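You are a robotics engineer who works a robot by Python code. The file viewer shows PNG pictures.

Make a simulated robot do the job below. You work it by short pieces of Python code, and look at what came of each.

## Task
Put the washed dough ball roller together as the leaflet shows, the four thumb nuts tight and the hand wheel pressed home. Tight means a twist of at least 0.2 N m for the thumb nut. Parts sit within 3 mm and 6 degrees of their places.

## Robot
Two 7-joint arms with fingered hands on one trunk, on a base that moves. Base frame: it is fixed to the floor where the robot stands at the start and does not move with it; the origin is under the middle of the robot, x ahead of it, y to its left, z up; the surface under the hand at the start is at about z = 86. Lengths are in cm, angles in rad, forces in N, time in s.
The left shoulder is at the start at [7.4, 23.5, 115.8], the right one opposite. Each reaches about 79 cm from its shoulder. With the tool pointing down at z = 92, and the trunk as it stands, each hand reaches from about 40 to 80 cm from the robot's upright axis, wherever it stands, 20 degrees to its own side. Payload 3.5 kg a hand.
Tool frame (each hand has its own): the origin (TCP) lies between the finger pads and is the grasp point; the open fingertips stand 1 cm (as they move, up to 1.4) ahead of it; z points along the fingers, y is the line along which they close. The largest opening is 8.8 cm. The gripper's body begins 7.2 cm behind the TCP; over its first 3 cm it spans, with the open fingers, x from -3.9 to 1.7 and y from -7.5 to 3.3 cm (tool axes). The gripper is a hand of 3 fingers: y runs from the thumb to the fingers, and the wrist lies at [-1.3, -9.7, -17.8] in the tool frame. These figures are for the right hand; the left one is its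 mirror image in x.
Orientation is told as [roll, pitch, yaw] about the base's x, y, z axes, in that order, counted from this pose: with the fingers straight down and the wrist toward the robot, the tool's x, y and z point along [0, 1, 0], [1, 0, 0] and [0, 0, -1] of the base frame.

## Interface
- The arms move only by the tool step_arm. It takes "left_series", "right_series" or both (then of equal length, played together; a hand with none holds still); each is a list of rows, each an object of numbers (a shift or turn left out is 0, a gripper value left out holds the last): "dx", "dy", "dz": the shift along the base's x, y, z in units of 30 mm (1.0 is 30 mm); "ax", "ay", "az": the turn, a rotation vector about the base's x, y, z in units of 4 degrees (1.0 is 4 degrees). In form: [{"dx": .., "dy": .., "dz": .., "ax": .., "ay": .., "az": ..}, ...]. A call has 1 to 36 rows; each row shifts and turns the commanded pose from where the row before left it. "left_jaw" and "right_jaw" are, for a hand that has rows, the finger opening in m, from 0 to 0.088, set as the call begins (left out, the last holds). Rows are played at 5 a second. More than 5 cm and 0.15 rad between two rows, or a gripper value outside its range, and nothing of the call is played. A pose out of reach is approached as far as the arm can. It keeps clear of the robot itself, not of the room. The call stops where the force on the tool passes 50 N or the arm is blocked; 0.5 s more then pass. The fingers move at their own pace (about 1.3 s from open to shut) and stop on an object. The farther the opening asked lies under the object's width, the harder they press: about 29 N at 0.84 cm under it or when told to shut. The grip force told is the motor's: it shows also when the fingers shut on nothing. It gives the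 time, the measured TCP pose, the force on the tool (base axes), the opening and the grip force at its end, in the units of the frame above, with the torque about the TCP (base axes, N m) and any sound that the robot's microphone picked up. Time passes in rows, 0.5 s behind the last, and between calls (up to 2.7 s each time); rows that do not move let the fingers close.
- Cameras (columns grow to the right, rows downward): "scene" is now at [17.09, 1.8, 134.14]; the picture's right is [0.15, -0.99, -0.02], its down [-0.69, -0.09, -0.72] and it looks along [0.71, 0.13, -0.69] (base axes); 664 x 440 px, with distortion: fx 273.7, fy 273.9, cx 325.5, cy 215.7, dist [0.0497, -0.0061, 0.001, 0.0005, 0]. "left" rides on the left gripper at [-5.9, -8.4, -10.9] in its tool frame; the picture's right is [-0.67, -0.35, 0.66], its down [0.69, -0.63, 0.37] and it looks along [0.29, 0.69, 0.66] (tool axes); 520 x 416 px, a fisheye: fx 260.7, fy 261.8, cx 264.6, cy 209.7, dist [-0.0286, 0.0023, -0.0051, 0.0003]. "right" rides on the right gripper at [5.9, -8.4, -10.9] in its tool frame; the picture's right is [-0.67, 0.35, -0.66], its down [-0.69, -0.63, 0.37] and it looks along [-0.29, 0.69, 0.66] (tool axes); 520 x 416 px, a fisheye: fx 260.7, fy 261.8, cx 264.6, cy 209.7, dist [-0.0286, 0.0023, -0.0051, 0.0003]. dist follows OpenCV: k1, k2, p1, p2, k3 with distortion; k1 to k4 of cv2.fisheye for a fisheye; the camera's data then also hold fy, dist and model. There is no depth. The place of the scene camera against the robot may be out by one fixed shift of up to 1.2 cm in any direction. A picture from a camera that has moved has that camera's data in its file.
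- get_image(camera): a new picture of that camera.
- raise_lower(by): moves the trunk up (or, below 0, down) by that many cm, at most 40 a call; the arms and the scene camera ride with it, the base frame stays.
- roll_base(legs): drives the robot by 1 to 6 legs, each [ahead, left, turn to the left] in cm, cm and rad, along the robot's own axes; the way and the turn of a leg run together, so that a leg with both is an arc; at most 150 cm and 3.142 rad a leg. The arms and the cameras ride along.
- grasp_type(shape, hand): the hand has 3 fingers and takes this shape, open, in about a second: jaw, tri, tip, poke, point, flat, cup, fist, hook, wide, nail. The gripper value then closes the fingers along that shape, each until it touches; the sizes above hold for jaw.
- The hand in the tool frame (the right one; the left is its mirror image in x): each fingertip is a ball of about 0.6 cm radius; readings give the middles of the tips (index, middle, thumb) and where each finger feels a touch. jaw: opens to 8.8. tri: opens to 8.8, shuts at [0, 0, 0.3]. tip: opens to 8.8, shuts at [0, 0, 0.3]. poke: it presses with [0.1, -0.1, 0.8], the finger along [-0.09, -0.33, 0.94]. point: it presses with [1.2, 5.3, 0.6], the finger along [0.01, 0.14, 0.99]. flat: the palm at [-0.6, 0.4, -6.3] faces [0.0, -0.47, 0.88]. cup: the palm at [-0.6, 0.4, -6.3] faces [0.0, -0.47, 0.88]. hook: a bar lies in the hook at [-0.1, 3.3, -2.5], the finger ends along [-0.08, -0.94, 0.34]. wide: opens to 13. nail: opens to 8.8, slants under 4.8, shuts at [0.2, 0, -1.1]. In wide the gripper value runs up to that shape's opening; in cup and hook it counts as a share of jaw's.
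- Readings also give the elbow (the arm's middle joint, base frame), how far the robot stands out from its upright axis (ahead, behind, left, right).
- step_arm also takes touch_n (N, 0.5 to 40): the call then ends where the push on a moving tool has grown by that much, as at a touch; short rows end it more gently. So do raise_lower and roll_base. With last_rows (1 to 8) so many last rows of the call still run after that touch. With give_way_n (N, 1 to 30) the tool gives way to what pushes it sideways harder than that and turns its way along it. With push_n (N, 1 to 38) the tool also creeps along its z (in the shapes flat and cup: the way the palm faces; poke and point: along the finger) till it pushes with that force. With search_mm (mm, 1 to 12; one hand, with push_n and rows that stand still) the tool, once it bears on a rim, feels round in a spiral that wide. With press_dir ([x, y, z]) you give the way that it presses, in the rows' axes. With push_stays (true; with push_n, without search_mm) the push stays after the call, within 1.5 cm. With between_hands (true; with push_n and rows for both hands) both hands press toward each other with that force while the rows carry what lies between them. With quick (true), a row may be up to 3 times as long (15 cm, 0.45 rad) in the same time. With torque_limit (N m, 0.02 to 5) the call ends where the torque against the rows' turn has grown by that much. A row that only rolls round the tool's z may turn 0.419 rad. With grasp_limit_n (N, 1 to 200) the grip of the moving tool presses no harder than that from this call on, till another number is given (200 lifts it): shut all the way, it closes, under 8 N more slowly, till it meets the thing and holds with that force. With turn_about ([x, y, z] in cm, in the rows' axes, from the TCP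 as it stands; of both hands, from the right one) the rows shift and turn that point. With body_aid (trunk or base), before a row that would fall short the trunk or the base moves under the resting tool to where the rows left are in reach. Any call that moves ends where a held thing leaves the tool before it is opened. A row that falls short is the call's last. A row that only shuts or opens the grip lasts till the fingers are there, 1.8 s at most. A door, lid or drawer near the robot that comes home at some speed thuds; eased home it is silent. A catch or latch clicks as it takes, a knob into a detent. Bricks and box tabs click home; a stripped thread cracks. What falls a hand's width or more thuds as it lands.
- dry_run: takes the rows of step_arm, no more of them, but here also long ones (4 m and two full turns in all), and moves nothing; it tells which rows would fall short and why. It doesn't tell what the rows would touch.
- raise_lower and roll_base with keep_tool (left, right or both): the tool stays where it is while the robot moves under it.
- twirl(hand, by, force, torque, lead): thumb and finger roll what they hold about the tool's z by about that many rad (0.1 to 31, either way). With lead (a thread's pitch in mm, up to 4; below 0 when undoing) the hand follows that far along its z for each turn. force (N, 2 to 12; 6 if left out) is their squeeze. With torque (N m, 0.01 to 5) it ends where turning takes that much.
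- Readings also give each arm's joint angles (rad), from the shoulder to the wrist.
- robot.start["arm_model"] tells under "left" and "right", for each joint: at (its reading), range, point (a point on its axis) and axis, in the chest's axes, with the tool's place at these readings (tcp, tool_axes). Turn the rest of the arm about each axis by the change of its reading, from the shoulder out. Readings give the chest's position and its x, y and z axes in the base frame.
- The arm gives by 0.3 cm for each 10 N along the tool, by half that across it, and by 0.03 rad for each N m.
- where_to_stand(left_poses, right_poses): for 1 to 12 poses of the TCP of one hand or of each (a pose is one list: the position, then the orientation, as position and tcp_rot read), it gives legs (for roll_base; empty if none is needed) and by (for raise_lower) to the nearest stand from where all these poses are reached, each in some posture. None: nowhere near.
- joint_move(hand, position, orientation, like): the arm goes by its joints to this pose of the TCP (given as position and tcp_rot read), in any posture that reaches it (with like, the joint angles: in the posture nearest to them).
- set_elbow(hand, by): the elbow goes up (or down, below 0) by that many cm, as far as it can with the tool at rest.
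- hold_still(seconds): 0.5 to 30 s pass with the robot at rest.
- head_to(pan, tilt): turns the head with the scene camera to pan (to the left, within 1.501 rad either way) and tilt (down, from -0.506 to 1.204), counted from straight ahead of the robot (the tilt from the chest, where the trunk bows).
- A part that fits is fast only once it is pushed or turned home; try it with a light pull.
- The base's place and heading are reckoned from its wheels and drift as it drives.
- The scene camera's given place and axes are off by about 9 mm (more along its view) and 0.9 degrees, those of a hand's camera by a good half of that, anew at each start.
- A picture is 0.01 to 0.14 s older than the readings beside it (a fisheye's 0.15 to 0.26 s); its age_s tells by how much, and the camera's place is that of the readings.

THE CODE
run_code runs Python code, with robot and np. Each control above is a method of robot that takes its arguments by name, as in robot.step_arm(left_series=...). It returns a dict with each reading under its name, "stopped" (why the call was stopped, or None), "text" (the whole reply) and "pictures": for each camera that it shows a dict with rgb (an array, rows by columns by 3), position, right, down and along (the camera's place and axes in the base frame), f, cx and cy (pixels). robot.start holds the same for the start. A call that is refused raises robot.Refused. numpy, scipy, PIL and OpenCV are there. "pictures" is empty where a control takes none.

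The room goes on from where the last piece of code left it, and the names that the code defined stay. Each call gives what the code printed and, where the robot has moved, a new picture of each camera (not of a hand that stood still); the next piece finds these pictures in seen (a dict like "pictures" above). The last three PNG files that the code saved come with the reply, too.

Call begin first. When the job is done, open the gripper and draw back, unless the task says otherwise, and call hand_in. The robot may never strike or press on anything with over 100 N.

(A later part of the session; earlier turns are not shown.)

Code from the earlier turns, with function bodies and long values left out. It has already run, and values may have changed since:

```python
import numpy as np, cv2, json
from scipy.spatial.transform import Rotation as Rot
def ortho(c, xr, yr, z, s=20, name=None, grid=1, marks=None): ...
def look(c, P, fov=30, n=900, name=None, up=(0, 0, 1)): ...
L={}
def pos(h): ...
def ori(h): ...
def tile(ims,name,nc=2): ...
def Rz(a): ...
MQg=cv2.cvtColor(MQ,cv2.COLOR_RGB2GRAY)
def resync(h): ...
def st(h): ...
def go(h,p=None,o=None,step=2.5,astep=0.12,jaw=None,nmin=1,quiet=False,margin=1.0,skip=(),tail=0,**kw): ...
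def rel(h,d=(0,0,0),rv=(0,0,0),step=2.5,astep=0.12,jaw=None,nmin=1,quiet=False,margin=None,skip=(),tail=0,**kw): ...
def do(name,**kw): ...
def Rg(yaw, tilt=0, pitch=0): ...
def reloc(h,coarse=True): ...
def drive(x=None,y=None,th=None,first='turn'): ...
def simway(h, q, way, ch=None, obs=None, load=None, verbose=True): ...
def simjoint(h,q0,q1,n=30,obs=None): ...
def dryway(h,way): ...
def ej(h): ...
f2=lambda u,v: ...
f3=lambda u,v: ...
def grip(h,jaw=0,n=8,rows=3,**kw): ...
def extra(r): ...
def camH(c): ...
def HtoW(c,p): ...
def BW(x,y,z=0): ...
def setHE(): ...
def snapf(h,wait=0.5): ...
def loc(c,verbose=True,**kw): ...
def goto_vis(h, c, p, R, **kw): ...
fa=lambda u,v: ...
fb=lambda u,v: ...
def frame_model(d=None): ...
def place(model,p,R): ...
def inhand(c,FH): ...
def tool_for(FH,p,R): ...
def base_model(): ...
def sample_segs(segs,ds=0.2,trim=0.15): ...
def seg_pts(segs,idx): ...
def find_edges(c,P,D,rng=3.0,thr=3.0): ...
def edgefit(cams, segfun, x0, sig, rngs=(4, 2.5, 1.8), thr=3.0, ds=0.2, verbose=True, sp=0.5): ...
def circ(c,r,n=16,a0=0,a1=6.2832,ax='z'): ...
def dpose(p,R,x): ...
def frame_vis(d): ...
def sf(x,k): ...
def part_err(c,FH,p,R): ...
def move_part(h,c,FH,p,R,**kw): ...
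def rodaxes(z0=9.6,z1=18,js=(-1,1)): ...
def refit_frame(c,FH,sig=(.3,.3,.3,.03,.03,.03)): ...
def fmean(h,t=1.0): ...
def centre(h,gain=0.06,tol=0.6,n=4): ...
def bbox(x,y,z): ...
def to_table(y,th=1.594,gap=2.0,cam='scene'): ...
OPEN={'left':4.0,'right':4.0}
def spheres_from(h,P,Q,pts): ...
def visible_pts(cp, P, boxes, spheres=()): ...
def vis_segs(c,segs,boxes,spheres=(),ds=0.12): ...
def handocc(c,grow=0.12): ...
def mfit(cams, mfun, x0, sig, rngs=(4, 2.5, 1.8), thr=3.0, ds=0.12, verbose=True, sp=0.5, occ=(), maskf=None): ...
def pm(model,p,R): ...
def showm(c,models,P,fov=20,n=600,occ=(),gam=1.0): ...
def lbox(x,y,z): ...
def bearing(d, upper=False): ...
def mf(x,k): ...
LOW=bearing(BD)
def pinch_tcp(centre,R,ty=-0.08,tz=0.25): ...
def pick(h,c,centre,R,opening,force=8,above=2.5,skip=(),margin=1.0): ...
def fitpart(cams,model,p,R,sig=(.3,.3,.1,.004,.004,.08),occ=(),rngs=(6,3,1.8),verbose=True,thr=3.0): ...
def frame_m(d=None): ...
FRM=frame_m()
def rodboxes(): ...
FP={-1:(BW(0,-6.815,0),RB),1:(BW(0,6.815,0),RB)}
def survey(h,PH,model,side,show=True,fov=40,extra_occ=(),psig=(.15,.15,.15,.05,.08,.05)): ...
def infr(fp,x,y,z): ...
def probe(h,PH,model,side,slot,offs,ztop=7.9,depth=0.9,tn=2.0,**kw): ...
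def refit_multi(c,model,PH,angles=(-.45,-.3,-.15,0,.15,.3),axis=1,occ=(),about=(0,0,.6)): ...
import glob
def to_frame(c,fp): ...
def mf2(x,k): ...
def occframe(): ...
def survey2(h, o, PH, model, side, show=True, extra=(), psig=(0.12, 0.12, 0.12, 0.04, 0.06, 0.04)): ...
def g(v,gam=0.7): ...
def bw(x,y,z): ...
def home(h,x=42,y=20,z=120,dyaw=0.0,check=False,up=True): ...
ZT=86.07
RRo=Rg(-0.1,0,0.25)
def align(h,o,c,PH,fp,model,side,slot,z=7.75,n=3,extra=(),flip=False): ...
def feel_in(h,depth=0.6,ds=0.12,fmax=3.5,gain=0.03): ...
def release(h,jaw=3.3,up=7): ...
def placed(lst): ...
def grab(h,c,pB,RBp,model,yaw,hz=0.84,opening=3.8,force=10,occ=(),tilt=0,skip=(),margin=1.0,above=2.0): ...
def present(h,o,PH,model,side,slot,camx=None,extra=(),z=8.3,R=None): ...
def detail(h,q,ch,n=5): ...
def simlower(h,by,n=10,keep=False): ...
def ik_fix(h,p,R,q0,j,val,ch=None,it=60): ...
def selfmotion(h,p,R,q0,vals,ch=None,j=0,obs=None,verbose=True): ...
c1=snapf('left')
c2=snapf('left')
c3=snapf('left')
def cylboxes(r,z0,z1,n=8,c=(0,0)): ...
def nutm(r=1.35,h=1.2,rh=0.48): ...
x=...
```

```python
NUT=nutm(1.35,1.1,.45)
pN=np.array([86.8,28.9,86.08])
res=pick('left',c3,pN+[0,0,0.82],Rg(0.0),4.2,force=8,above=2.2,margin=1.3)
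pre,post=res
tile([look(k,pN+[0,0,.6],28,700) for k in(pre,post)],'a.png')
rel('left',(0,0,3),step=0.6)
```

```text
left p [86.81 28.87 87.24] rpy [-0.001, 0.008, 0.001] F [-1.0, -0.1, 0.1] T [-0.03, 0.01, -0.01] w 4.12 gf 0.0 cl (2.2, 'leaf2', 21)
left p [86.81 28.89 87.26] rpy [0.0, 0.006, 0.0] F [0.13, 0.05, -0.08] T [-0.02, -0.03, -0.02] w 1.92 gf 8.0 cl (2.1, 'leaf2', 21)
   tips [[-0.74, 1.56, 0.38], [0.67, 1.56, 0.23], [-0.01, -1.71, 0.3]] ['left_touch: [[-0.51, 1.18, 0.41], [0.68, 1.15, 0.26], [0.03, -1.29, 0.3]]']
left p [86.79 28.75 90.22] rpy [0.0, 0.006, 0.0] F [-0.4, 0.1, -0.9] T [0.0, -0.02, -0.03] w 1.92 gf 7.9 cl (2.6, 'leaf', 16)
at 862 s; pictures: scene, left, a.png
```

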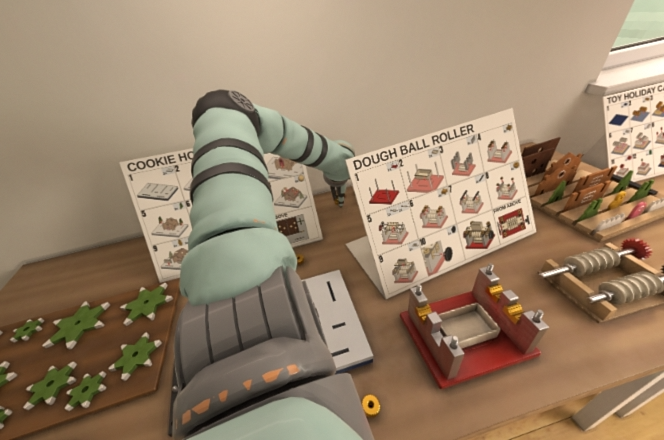

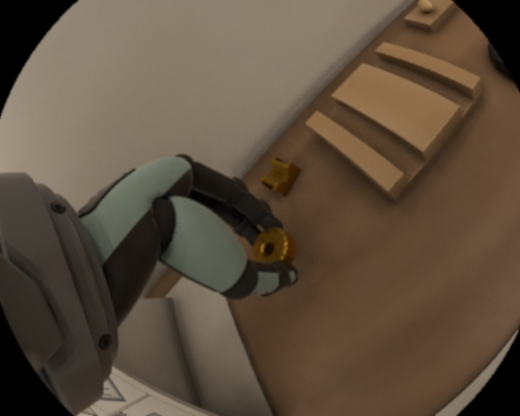

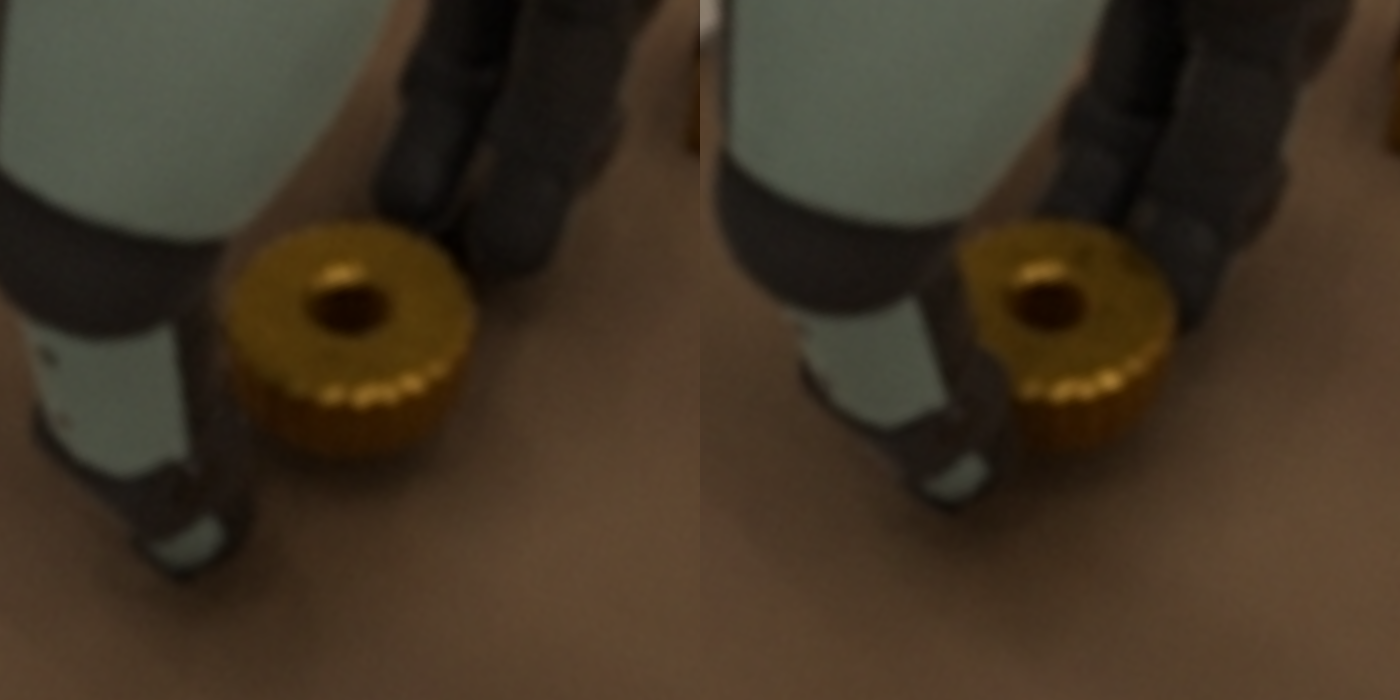

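```python
go('left',(87.1,28.2,100),Rg(0.04,0.05),step=1.2,touch_n=6,margin=1.5); ej('left')
do('raise_lower',by=16); resync('left'); st('left'); ej('left')
go('left',(78,24,120),Rg(-0.1),quiet=True); go('left',(60,15,121),Rg(-0.7),quiet=True)
dryway('left',[((42,3,108),Rg(-1.3)),((42,3,87.3),Rg(-1.3))])
```

```text
left p [ 87.28  28.41 100.  ] rpy [0.049, 0.001, 0.04] F [0.1, 0.1, -0.6] T [0.03, -0.01, 0.01] w 1.92 gf 8.4 cl (4.9, 'leaf2', 22)
   q [0.271, 2.105, -0.761, 1.489, 1.782, -1.096, 1.742] elbow [ 61.92  49.94 129.57]
left p [ 87.21  28.22 115.93] rpy [0.049, -0.003, 0.038] F [0.0, -0.3, -0.1] T [-0.01, -0.01, 0.03] w 1.92 gf 8.3 cl (7.7, 'leaf2', 29)
   q [0.264, 1.85, -0.553, 1.372, 1.651, -1.421, 1.794] elbow [ 63.51  53.08 139.59]
9 ['every row is in reach']
   [ 42   3 108] (8.8, 'leaf', 7) err 0.0 q [ 0.76  0.95 -0.67  1.88  1.2  -1.71  1.52]
   [42.   3.  87.3] (0.4, 'NR', 21) err 0.0 q [ 0.55  0.72 -0.85  1.48  0.65 -1.15  1.35]
at 873 s; pictures: scene, right, left
```

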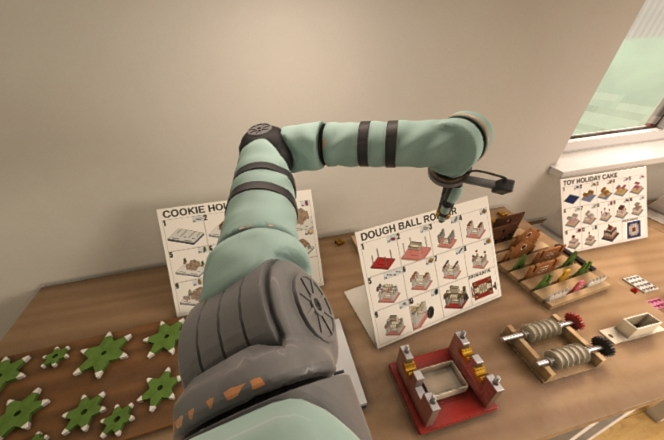

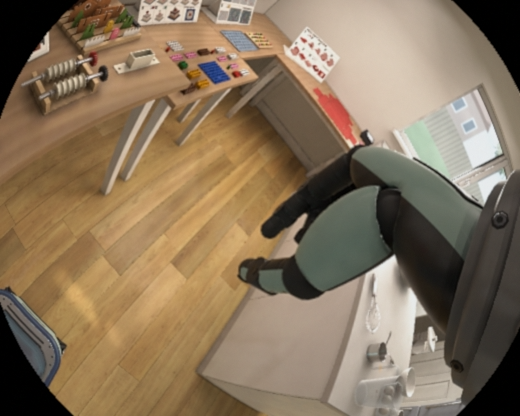

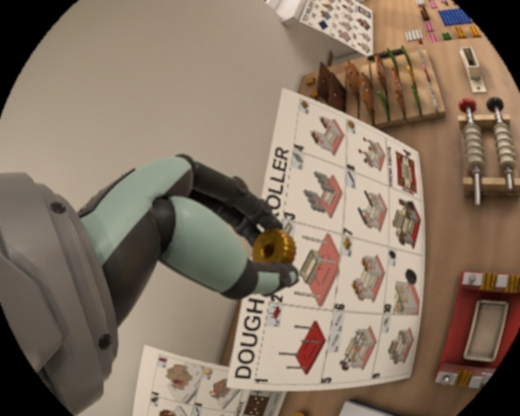

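```python
pS=np.array([36.5,1.5]); RS=Rg(-0.8)
dryway('left',[((*pS,106),RS),((*pS,87.3),RS)])
go('left',(*pS,106),RS,quiet=True); go('left',(*pS,89),RS,step=1.5)
def setdown(h,d=2.6,jaw=4.0,up=5,tn=2.5):
    r=rel(h,(0,0,-d),step=0.12,touch_n=tn)
    if not r['stopped']: print('no touch'); return r
    rel(h,jaw=jaw,nmin=4,quiet=True); OPEN[h]=jaw; p=pos(h)
    rel(h,(0,0,up),step=0.8,touch_n=4); return p
pN4=setdown('left',jaw=4.2)
```

```text
10 ['every row is in reach']
   [ 36.5   1.5 106. ] (10.6, 'leaf', 7) err 0.0 q [ 0.97  0.73 -0.93  1.74  1.31 -2.18  2.35]
   [36.5  1.5 87.3] (0.3, 'rollers', 27) err 0.0 q [ 0.8   0.55 -1.15  1.34  0.79 -1.6   2.19]
Traceback (most recent call last):
  File "code157", line 3, in <module>
    go('left',(*pS,106),RS,quiet=True); go('left',(*pS,89),RS,step=1.5)
                                        ~~^^^^^^^^^^^^^^^^^^^^^^^^^^^^^
Unsafe: ((0.2, 'rollers', 27), np.float64(0.0))
at 876 s; pictures: scene, left
```

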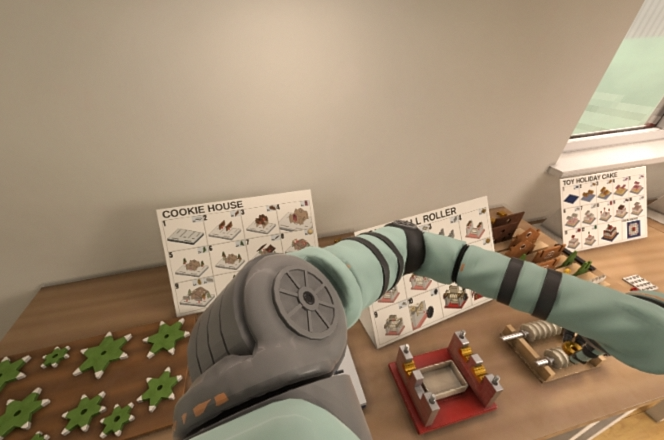

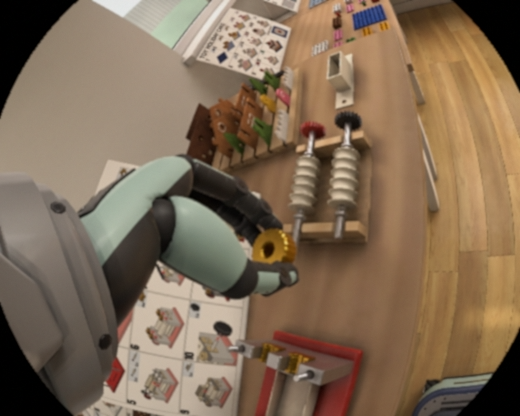

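```python
pS=np.array([35.3,3.3])
go('left',(*pS,100),RS,quiet=True); go('left',(*pS,89),RS,step=1.5)
def setdown(h,d=2.6,jaw=4.0,up=5,tn=2.5):
    r=rel(h,(0,0,-d),step=0.12,touch_n=tn)
    if not r['stopped']: print('no touch'); return r
    rel(h,jaw=jaw,nmin=4,quiet=True); OPEN[h]=jaw; p=pos(h)
    rel(h,(0,0,up),step=0.8,touch_n=4); return p
pN4=setdown('left',jaw=4.2); print(pN4)
```

```text
left p [35.41  3.14 89.05] rpy [0.001, 0.002, -0.8] F [0.7, 0.8, -1.0] T [-0.01, 0.0, 0.02] w 1.93 gf 7.7 cl (2.6, 'rollers', 27)
  >> stopped in row 18 (left hand): the force on the tool changed by as much as was asked; the commanded pose now lies on the row's line, as far along as the tool got
left p [35.36  3.13 87.18] rpy [0.001, 0.0, -0.8] F [0.8, 0.8, 0.4] T [0.02, 0.0, 0.03] w 2.02 gf 7.8 cl (2.3, 'NR', 21)
left p [35.4   3.18 92.18] rpy [0.001, 0.0, -0.8] F [-0.6, 0.1, -0.1] T [-0.02, 0.01, -0.03] w 4.13 gf 0.2 cl (3.6, 'rollers', 29)
[35.37  3.12 87.13]
at 888 s; pictures: scene, left
```

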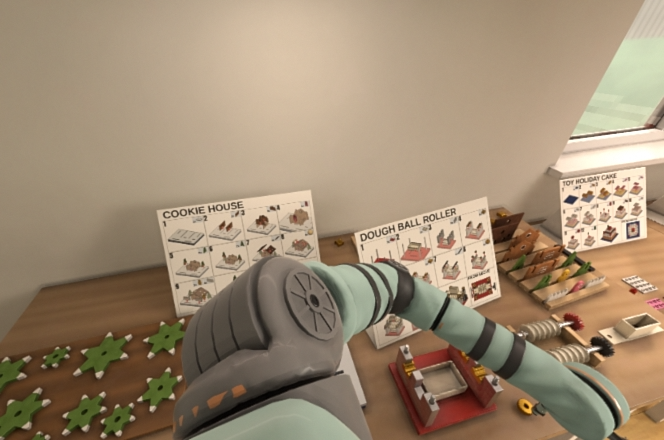

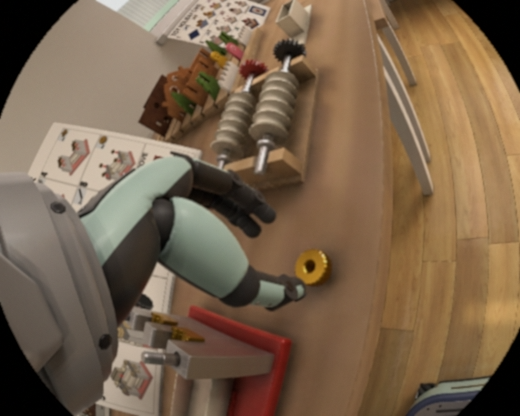

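```python
OPEN['left']=3.6
go('left',(36,3,108),RS,jaw=3.6,quiet=True); go('left',(60,15,121),Rg(-0.7),quiet=True); go('left',(78,24,120),Rg(-0.1),quiet=True); go('left',(89,26.5,116),Rg(0.44,-0.05)); ej('left')
q,ch,p=simlower('left',-16)
qs=simway('left',q,[(p,ori('left')),((92,26.2,93),Rg(0.44,-0.08)),((94.4,26.6,90),Rg(0.44,-0.08)),((94.4,26.6,87.2),Rg(0.44,-0.08))],ch)
for q_ in qs: detail('left',q_,ch)
```

```text
left p [ 88.87  26.49 116.01] rpy [-0.047, 0.001, 0.442] F [0.2, 0.0, -0.1] T [-0.04, 0.01, 0.0] w 3.63 gf 0.1 cl (6.7, 'wall', 23)
   q [0.459, 1.588, -0.412, 1.147, 1.567, -1.892, 2.192] elbow [ 64.53  49.48 133.07]
lower (4.6, 'leaf', 15) err 0.000 [ 0.22  1.8  -0.32  1.27  1.72 -1.68  2.2 ]
    [('leaf', 4.6, 15), ('leaf2', 6.4, 23), ('wall', 6.6, 23), ('gusL', 8.4, 20), ('frack', 12.2, 30)] sh [ 34.76  48.59 115.14] el [ 64.36  48.57 121.37] wr [ 79.23  24.25 117.72]
   [92.  26.2 93. ] (2.8, 'leaf', 14) err 0.0 q [ 0.31  1.59 -0.36  1.09  1.48 -1.56  2.1 ]
   [94.4 26.6 90. ] (1.1, 'wall', 23) err 0.0 q [ 0.4   1.47 -0.4   0.89  1.37 -1.47  1.96]
   [94.4 26.6 87.2] (1.1, 'wall', 23) err 0.0 q [ 0.42  1.42 -0.42  0.85  1.31 -1.41  1.95]
    [('leaf', 4.6, 15), ('leaf2', 6.4, 23), ('wall', 6.6, 23), ('gusL', 8.4, 20), ('frack', 12.2, 30)] sh [ 34.76  48.59 115.14] el [ 64.36  48.57 121.37] wr [ 79.23  24.25 117.72]
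    [('leaf', 2.8, 13), ('wall', 3.6, 23), ('frack', 5.7, 30), ('gusL', 6.1, 16), ('leaf2', 6.4, 21)] sh [ 34.77  48.41 115.16] el [ 65.    47.16 115.14] wr [ 82.09  24.51 110.62]
    [('wall', 1.1, 23), ('leaf', 3.3, 12), ('frack', 3.8, 30), ('leaf2', 5.9, 17), ('gusL', 6.5, 15)] sh [ 34.78  48.22 115.2 ] el [ 64.74  45.27 112.2 ] wr [ 84.49  24.91 107.62]
    [('wall', 1.1, 23), ('frack', 3.1, 30), ('leaf', 3.7, 12), ('leaf2', 5.2, 16), ('gusL', 6.2, 15)] sh [ 34.78  48.2  115.21] el [ 64.48  44.7  110.63] wr [ 84.49  24.91 104.83]
at 898 s; pictures: scene, left
```

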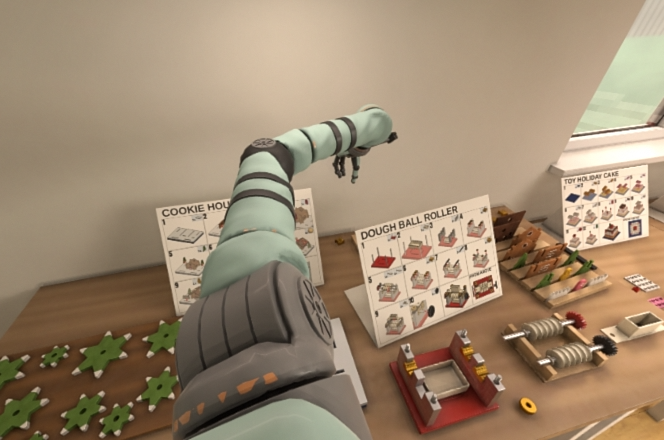

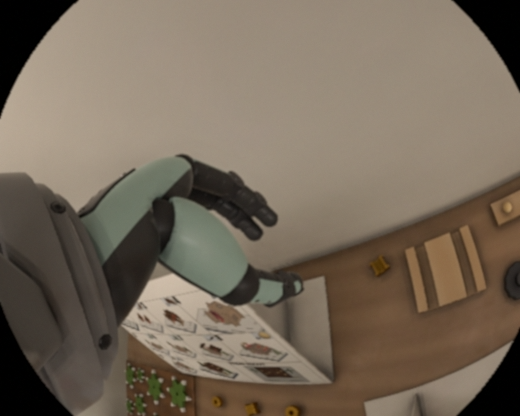

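```python
do('raise_lower',by=-16,touch_n=6); resync('left'); st('left'); ej('left'); detail('left',L['left_joint angles'],None)
RB4=Rg(0.44,-0.03)
go('left',(92,26.2,94),RB4,step=1.0,touch_n=5,margin=1.5); detail('left',L['left_joint angles'],None)
c1=snapf('left')
go('left',(93.3,26.3,90.5),RB4,step=0.8,touch_n=4,margin=1.5); detail('left',L['left_joint angles'],None); ej('left')
c2=snapf('left')
pB,RBp=fitpart([c1,c2],LOW,np.array([94.4,26.6,ZT]),Rz(0.44-np.pi/2),rngs=(8,5,3,1.8),thr=2)
print(pB,Rot.from_matrix(RBp).as_rotvec())
tile([showm(k,[pm(LOW,pB,RBp)],pB,22,700,gam=0.7) for k in(c1,c2)],'a.png')
ortho(c2,(88,104),(16,36),ZT,s=45,name='b.png',grid=1)
```

```text
left p [ 89.09  26.49 100.01] rpy [-0.047, 0.001, 0.442] F [0.3, -0.6, 0.9] T [-0.01, 0.0, 0.01] w 3.63 gf 0.1 cl (5.0, 'leaf', 15)
   q [0.206, 1.874, -0.382, 1.285, 1.775, -1.609, 2.182] elbow [ 64.02  48.35 122.75]
    [('leaf', 5.0, 15), ('leaf2', 6.2, 23), ('wall', 6.6, 23), ('gusL', 8.5, 20), ('frack', 12.4, 30)] sh [ 34.85  48.42 114.64] el [ 64.02  48.5  122.67] wr [ 79.21  24.58 117.9 ]
left p [91.73 26.39 93.91] rpy [-0.037, 0.002, 0.441] F [-0.7, 0.4, -1.1] T [0.01, 0.0, -0.01] w 3.63 gf 0.0 cl (2.9, 'leaf', 13)
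    [('leaf', 2.9, 13), ('wall', 3.8, 23), ('leaf2', 6.4, 21), ('gusL', 6.5, 17), ('frack', 7.0, 30)] sh [ 34.87  48.23 114.68] el [ 65.05  47.06 116.31] wr [ 82.04  24.29 111.99]
left p [93.31 26.38 90.43] rpy [-0.027, -0.004, 0.438] F [0.0, 0.4, -0.5] T [0.01, -0.03, 0.04] w 3.63 gf 0.0 cl (2.2, 'wall', 23)
    [('wall', 2.2, 23), ('leaf', 2.8, 13), ('frack', 4.1, 30), ('gusL', 5.9, 15), ('leaf2', 6.7, 21)] sh [ 34.89  48.05 114.71] el [ 64.98  45.4  113.05] wr [ 83.67  24.08 108.35]
   q [0.412, 1.525, -0.442, 0.962, 1.443, -1.55, 2.007] elbow [ 64.82  45.47 113.19]
mfit n 447 of 470 med|r| 0.26 x [0.253, -0.033, 0.048, -0.0, 0.001, -0.075]
[94.48 26.36 86.12] [ 0.    0.   -1.21]
at 915 s; pictures: scene, right, left, a.png, b.png
```

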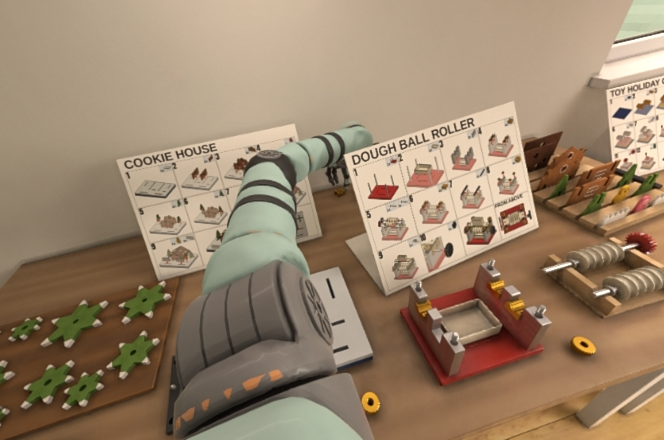

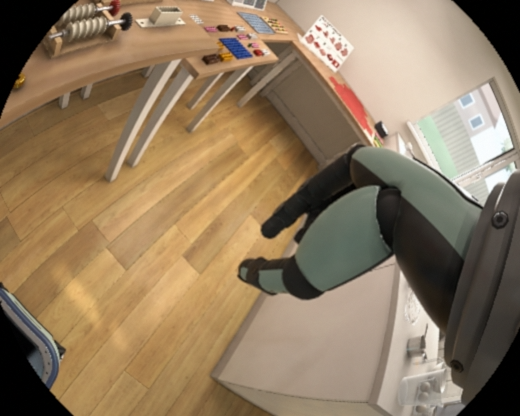

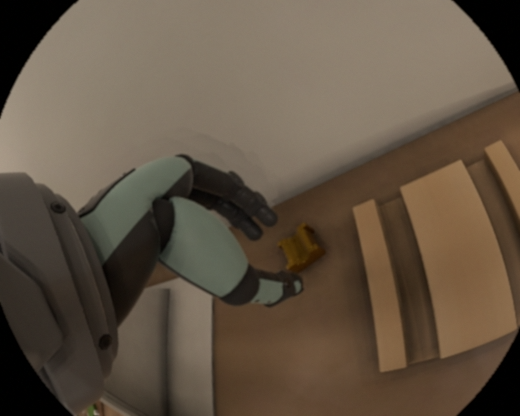

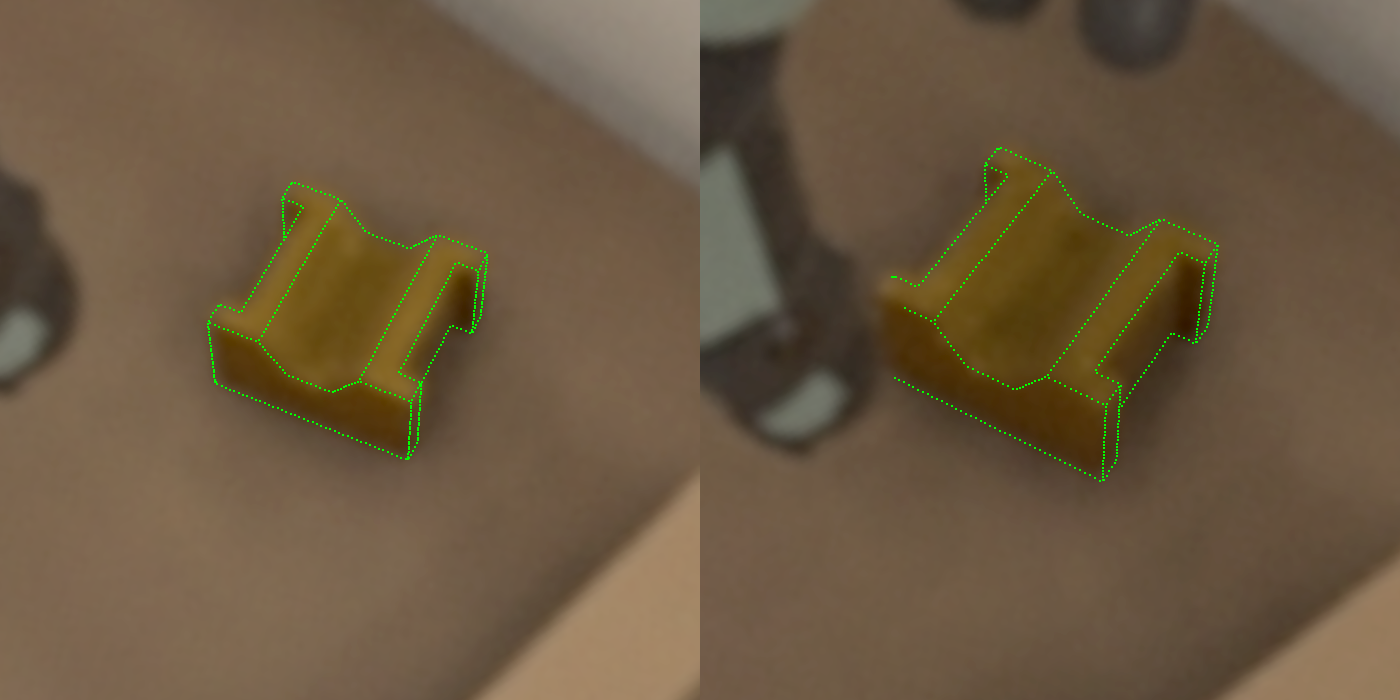

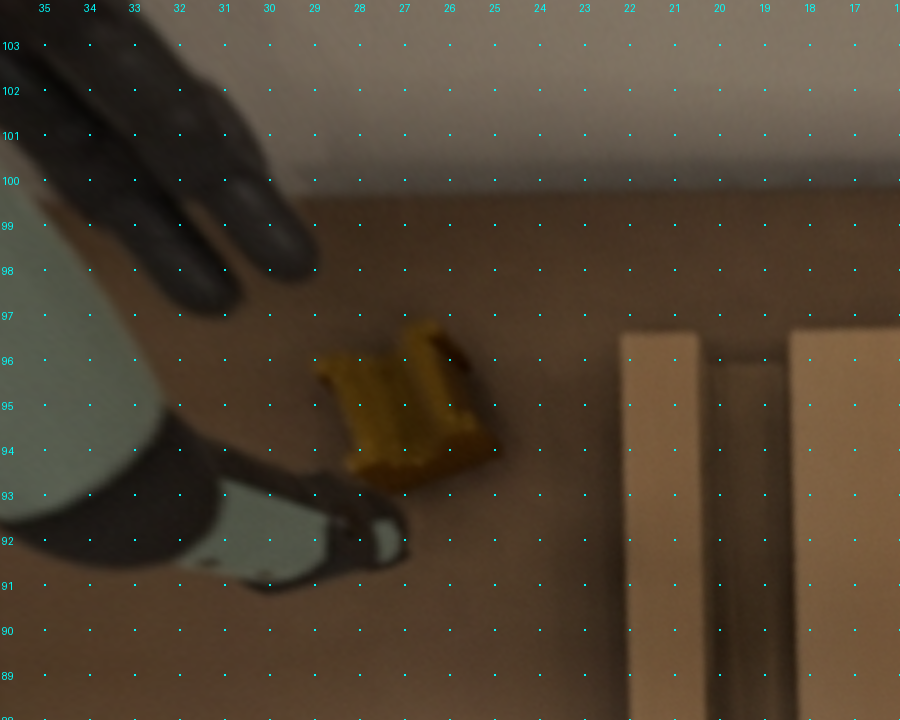

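```python
yawB=Rot.from_matrix(RBp).as_rotvec()[2]+np.pi/2
OPEN['left']=3.5
r=goto_vis('left',c2,pinch_tcp(pB+[0,0,.82],Rg(yawB))+[0,0,2.0],Rg(yawB),jaw=3.5,step=0.2,touch_n=3,margin=0.5)
detail('left',L['left_joint angles'],None)
if not r['stopped']:
    c2=snapf('left'); pB,RBp=fitpart([c2],LOW,pB,RBp,sig=(.15,.15,.03,.004,.004,.02),rngs=(4,2.5,1.8),thr=2)
    PHl=grab('left',c2,pB,RBp,LOW,yawB,hz=0.8,opening=3.5,margin=0.5)
    rel('left',(-1,-0.3,3),step=0.5,touch_n=4)
```

```text
left p [94.42 26.46 89.15] rpy [-0.005, 0.006, 0.366] F [0.3, -0.9, -0.5] T [0.0, 0.02, -0.01] w 3.57 gf 0.0 cl (0.9, 'wall', 23)
    [('wall', 0.9, 23), ('leaf', 3.1, 12), ('frack', 3.7, 30), ('leaf2', 5.9, 16), ('gusL', 6.3, 15)] sh [ 34.88  47.99 114.74] el [ 64.8   44.54 111.92] wr [ 84.88  24.5  107.28]
mfit n 182 of 193 med|r| 0.28 x [-0.05, 0.032, 0.002, -0.0, 0.0, -0.0]
left p [94.44 26.41 87.13] rpy [0.002, 0.0, 0.357] F [0.0, -0.3, 0.3] T [-0.02, -0.03, -0.04] w 3.57 gf 0.1 cl (0.7, 'wall', 23)
left p [94.45 26.4  87.17] rpy [0.002, 0.0, 0.357] F [0.16, 0.05, 0.2] T [0.0, -0.02, 0.0] w 1.81 gf 10.0 cl (0.7, 'wall', 23)
   tips [[-0.69, 1.38, 0.37], [0.71, 1.53, 0.28], [0.03, -1.67, 0.21]] ['left_touch: [[-0.7, 1.07, 0.37], [0.69, 1.12, 0.28], [0.03, -1.22, 0.21]]']
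mfit n 131 of 167 med|r| 0.37 x [-0.035, -0.173, -0.001, 0.0, 0.002, -0.026]
PH [ 0.06 -0.3   1.03]
left p [93.53 26.01 90.33] rpy [0.002, 0.0, 0.357] F [-0.8, 0.3, -0.4] T [0.02, -0.01, -0.03] w 1.8 gf 10.6 cl (1.7, 'wall', 23)
at 926 s; pictures: scene, left, a.png
```

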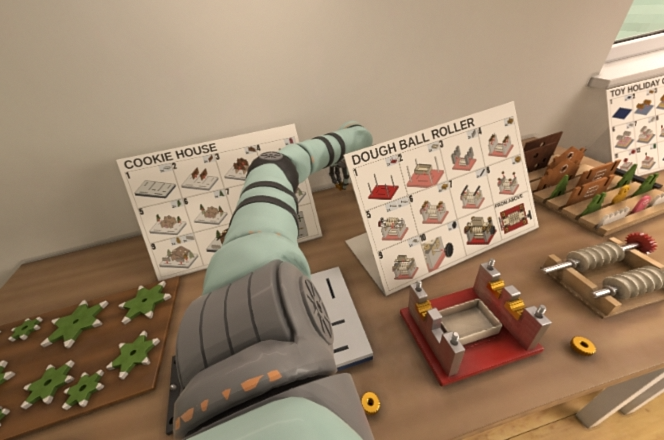

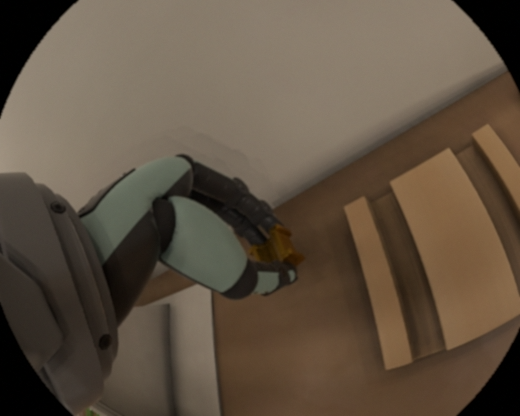

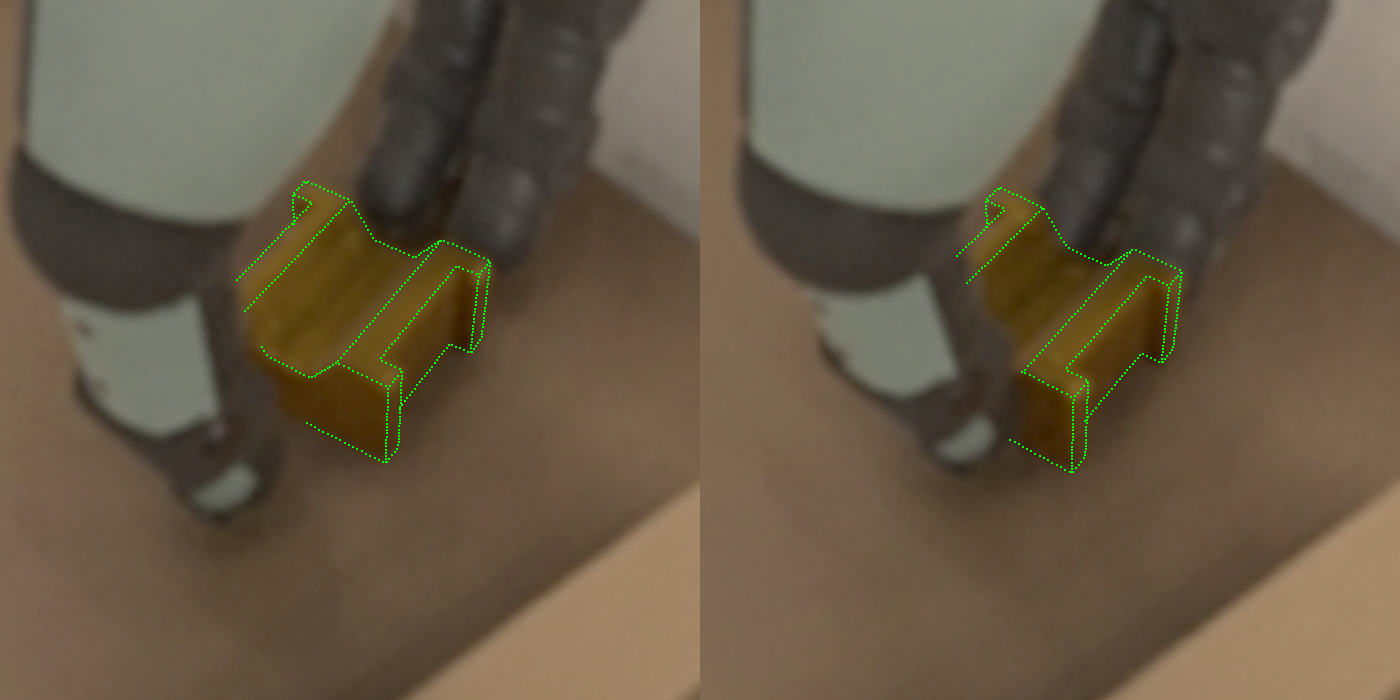

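```python
go('left',(92,26.2,94),RB4,step=1.0,touch_n=6,margin=1.2,quiet=True); go('left',(89,26.5,100),Rg(0.44,-0.03),step=1.2,touch_n=6,margin=1.5)
do('raise_lower',by=15); resync('left'); st('left'); ej('left')
go('left',(78,24,120),Rg(-0.1),quiet=True); go('left',(60,15,121),Rg(-0.7),quiet=True); home('left',x=45,z=118)
drive(2,58,-1.43,first='move'); drive(4,61,-1.0); do('head_to',pan=0.6,tilt=0.8); reloc('left')
PHl=(PHl[0]+[0.05,0.1,0.08],PHl[1])
c,PHl,fp=present('left','right',PHl,LOW,1,-2.0)
```

```text
left p [ 88.93  26.48 100.06] rpy [-0.028, -0.003, 0.445] F [-0.9, 0.3, -1.1] T [-0.01, 0.01, -0.02] w 1.65 gf 10.0 cl (4.9, 'leaf', 15)
left p [ 89.08  26.48 114.84] rpy [-0.039, -0.002, 0.445] F [0.2, 0.3, -0.8] T [-0.05, 0.0, -0.01] w 1.65 gf 10.1 cl (6.5, 'wall', 23)
   q [0.489, 1.592, -0.457, 1.133, 1.573, -1.881, 2.187] elbow [ 64.28  48.84 132.19]
left p [ 36.29   8.48 118.03] rpy [0.001, -0.001, -1.436] F [-0.7, 0.1, -0.4] T [-0.04, -0.01, 0.01] w 1.64 gf 10.4 cl (11.2, 'leaf', 7)
   q [0.955, 1.037, -0.599, 2.166, 1.644, -2.061, 1.763] elbow [ 58.68  33.41 125.5 ]
base [ 1.87 58.05 -1.44] gap 10.2 None
base [ 3.83 61.08 -1.01] gap 5.4 None
reloc left n 119 rms 0.22 [ 0.16 -0.17  0.02] [ 0.14 -0.04  0.56]
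W [-0.8618, 0.0126, -0.0359] base [ 3.76 60.6  -1.  ]
right p [32.4  17.39 94.51] rpy [0.005, -0.252, -0.1] F [-0.3, 0.3, 0.0] T [0.0, -0.01, 0.01] w 2.12 gf 0.0 cl (5.2, 'fR', 29)
left p [40.7  24.67 96.77] rpy [0.002, -0.002, -1.525] F [-0.3, 0.6, -0.2] T [-0.01, -0.02, 0.03] w 1.65 gf 10.2 cl (2.0, 'fL', 29)
   part in frame [-2.07  0.02  8.26] [-0.006, -0.012, 3.14] PH [ 0.07 -0.23  1.16] F [-0.36, -0.67, -0.51]
at 958 s; pictures: scene, right, left, a.png
```

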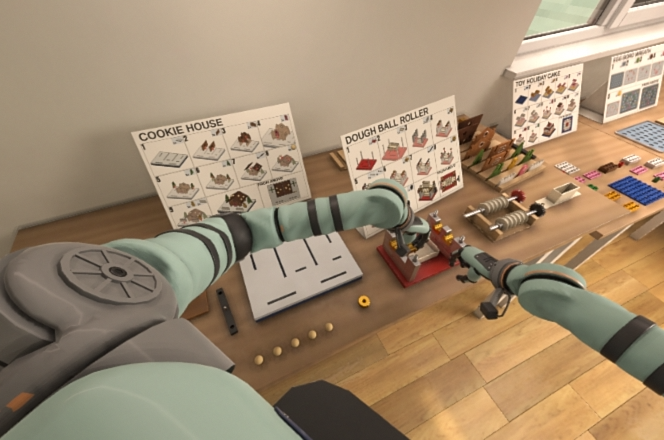

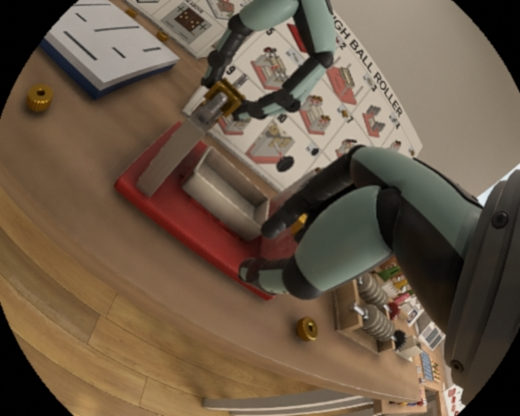

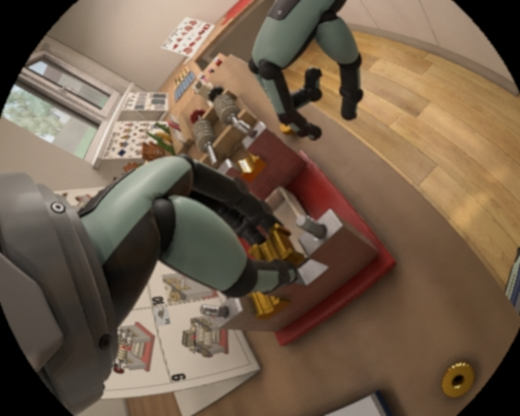

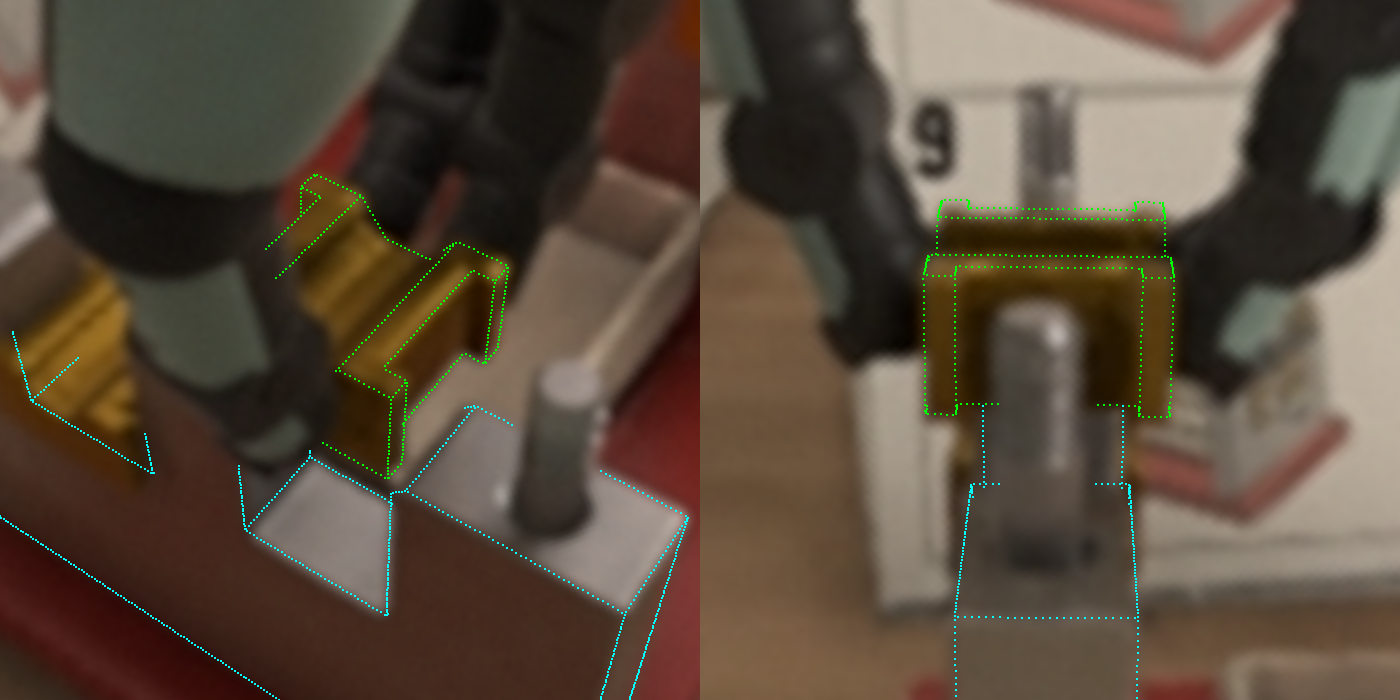

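```python
c,PHl,fp=align('left','right',c,PHl,fp,LOW,1,-2.03,n=2)
ok=feel_in('left')
if ok:
    r=rel('left',(0,0,-3.0),step=0.1,touch_n=3)
c,PHl,fp=survey2('left','right',PHl,LOW,1)
```

```text
part in frame [-2.08 -0.05  7.76] [-0.01, 0.004, -3.137] PH [ 0.08 -0.22  1.19] F [-0.12, 0.07, -0.67]
   part in frame [-2.04  0.05  7.68] [0.025, 0.015, -3.137] PH [ 0.11 -0.19  1.22] F [0.19, 0.1, -0.66]
  d 0.12 dF [ 0.1  -0.17 -0.2 ]
  d 0.24 dF [-0.07 -0.29  0.16]
  d 0.36 dF [0.14 0.17 0.05]
  d 0.48 dF [ 0.   -0.14 -0.11]
  d 0.60 dF [ 0.25  0.29 -0.12]
  >> stopped in row 29 (left hand): the force on the tool changed by as much as was asked; the commanded pose now lies on the row's line, as far along as the tool got
left p [40.79 24.71 93.17] rpy [0.002, -0.012, -1.524] F [0.4, -1.1, 0.8] T [-0.01, 0.02, 0.0] w 1.67 gf 9.9 cl (0.6, 'fL', 29)
   part in frame [-2.09  0.07  4.63] [-0.004, -0.024, 3.138] PH [ 0.01 -0.22  1.13] F [0.02, -1.05, 1.37]
at 978 s; pictures: scene, left, a.png
```

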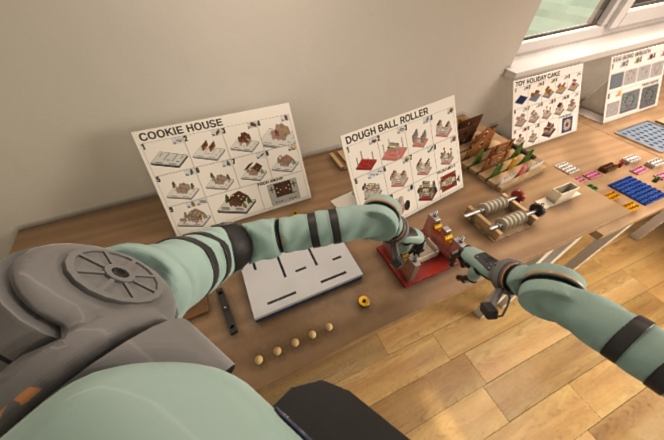

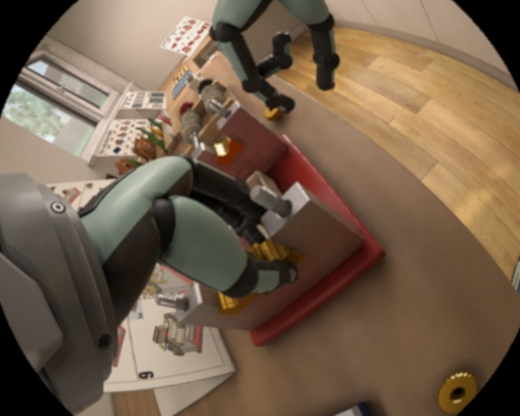

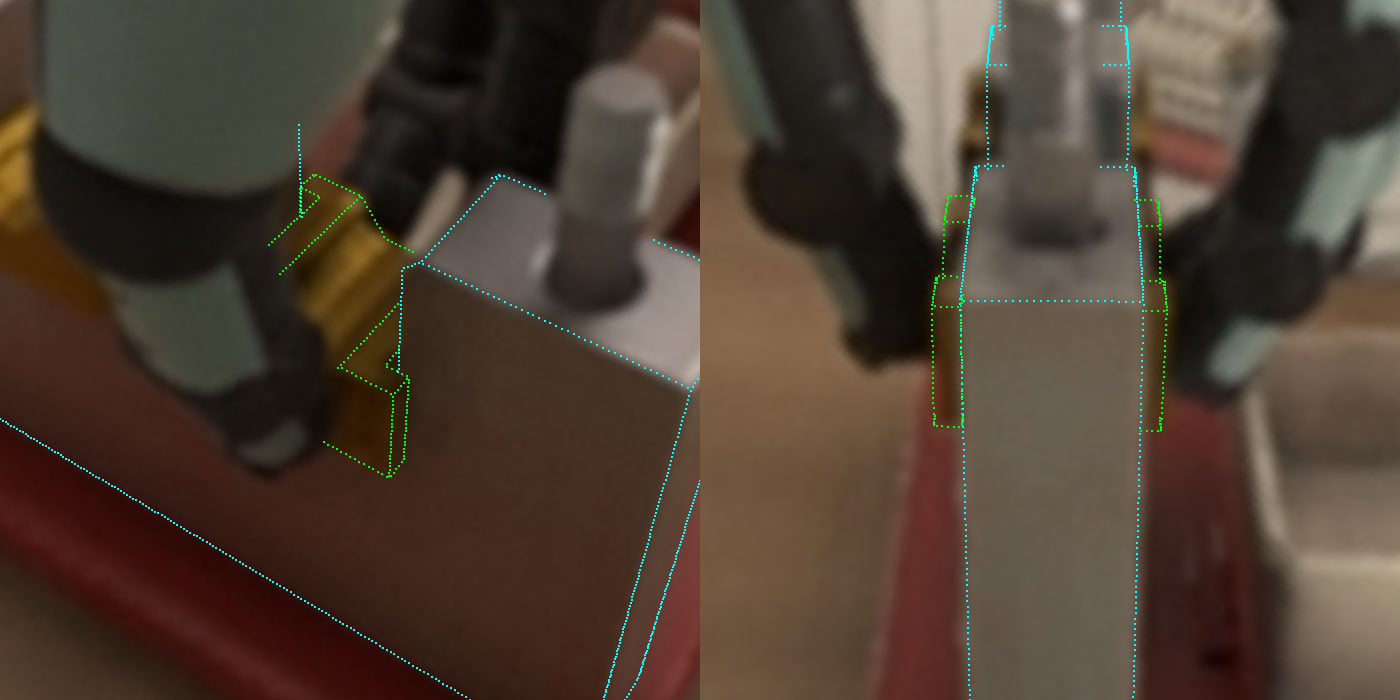

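```python
release('left')
c=loc(snapf('left'),verbose=False)
showm(c,placed([(LOW,1,2.04,4.6),(LOW,1,-2.04,4.6),(LOW,-1,2.04,4.6),(LOW,-1,-2.04,4.6)]),BW(0,2,5),60,900,occ=rodboxes()+pm(FRM,*FP[1])[1]+pm(FRM,*FP[-1])[1]).save('a.png')
po=pos('right'); go('right',po+[-6,0,12],RRo,quiet=True); home('right',x=45); home('left',x=45,z=116)
print([f for f in glob.glob('*.png')]); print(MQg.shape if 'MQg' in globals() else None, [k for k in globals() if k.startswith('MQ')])
```

```text
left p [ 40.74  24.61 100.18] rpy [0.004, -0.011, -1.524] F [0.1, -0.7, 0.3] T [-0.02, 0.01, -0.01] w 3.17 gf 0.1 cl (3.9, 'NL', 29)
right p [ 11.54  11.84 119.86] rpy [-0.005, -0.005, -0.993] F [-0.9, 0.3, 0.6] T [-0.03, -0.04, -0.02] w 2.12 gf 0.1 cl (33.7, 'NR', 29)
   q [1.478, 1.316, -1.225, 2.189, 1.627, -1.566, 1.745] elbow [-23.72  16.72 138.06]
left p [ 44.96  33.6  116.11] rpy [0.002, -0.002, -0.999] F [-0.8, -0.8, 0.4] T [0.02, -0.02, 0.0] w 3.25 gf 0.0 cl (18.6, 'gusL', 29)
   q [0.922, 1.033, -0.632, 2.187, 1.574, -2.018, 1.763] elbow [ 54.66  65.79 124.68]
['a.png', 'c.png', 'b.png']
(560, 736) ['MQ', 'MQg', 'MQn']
at 991 s; pictures: scene, right, left, a.png
```

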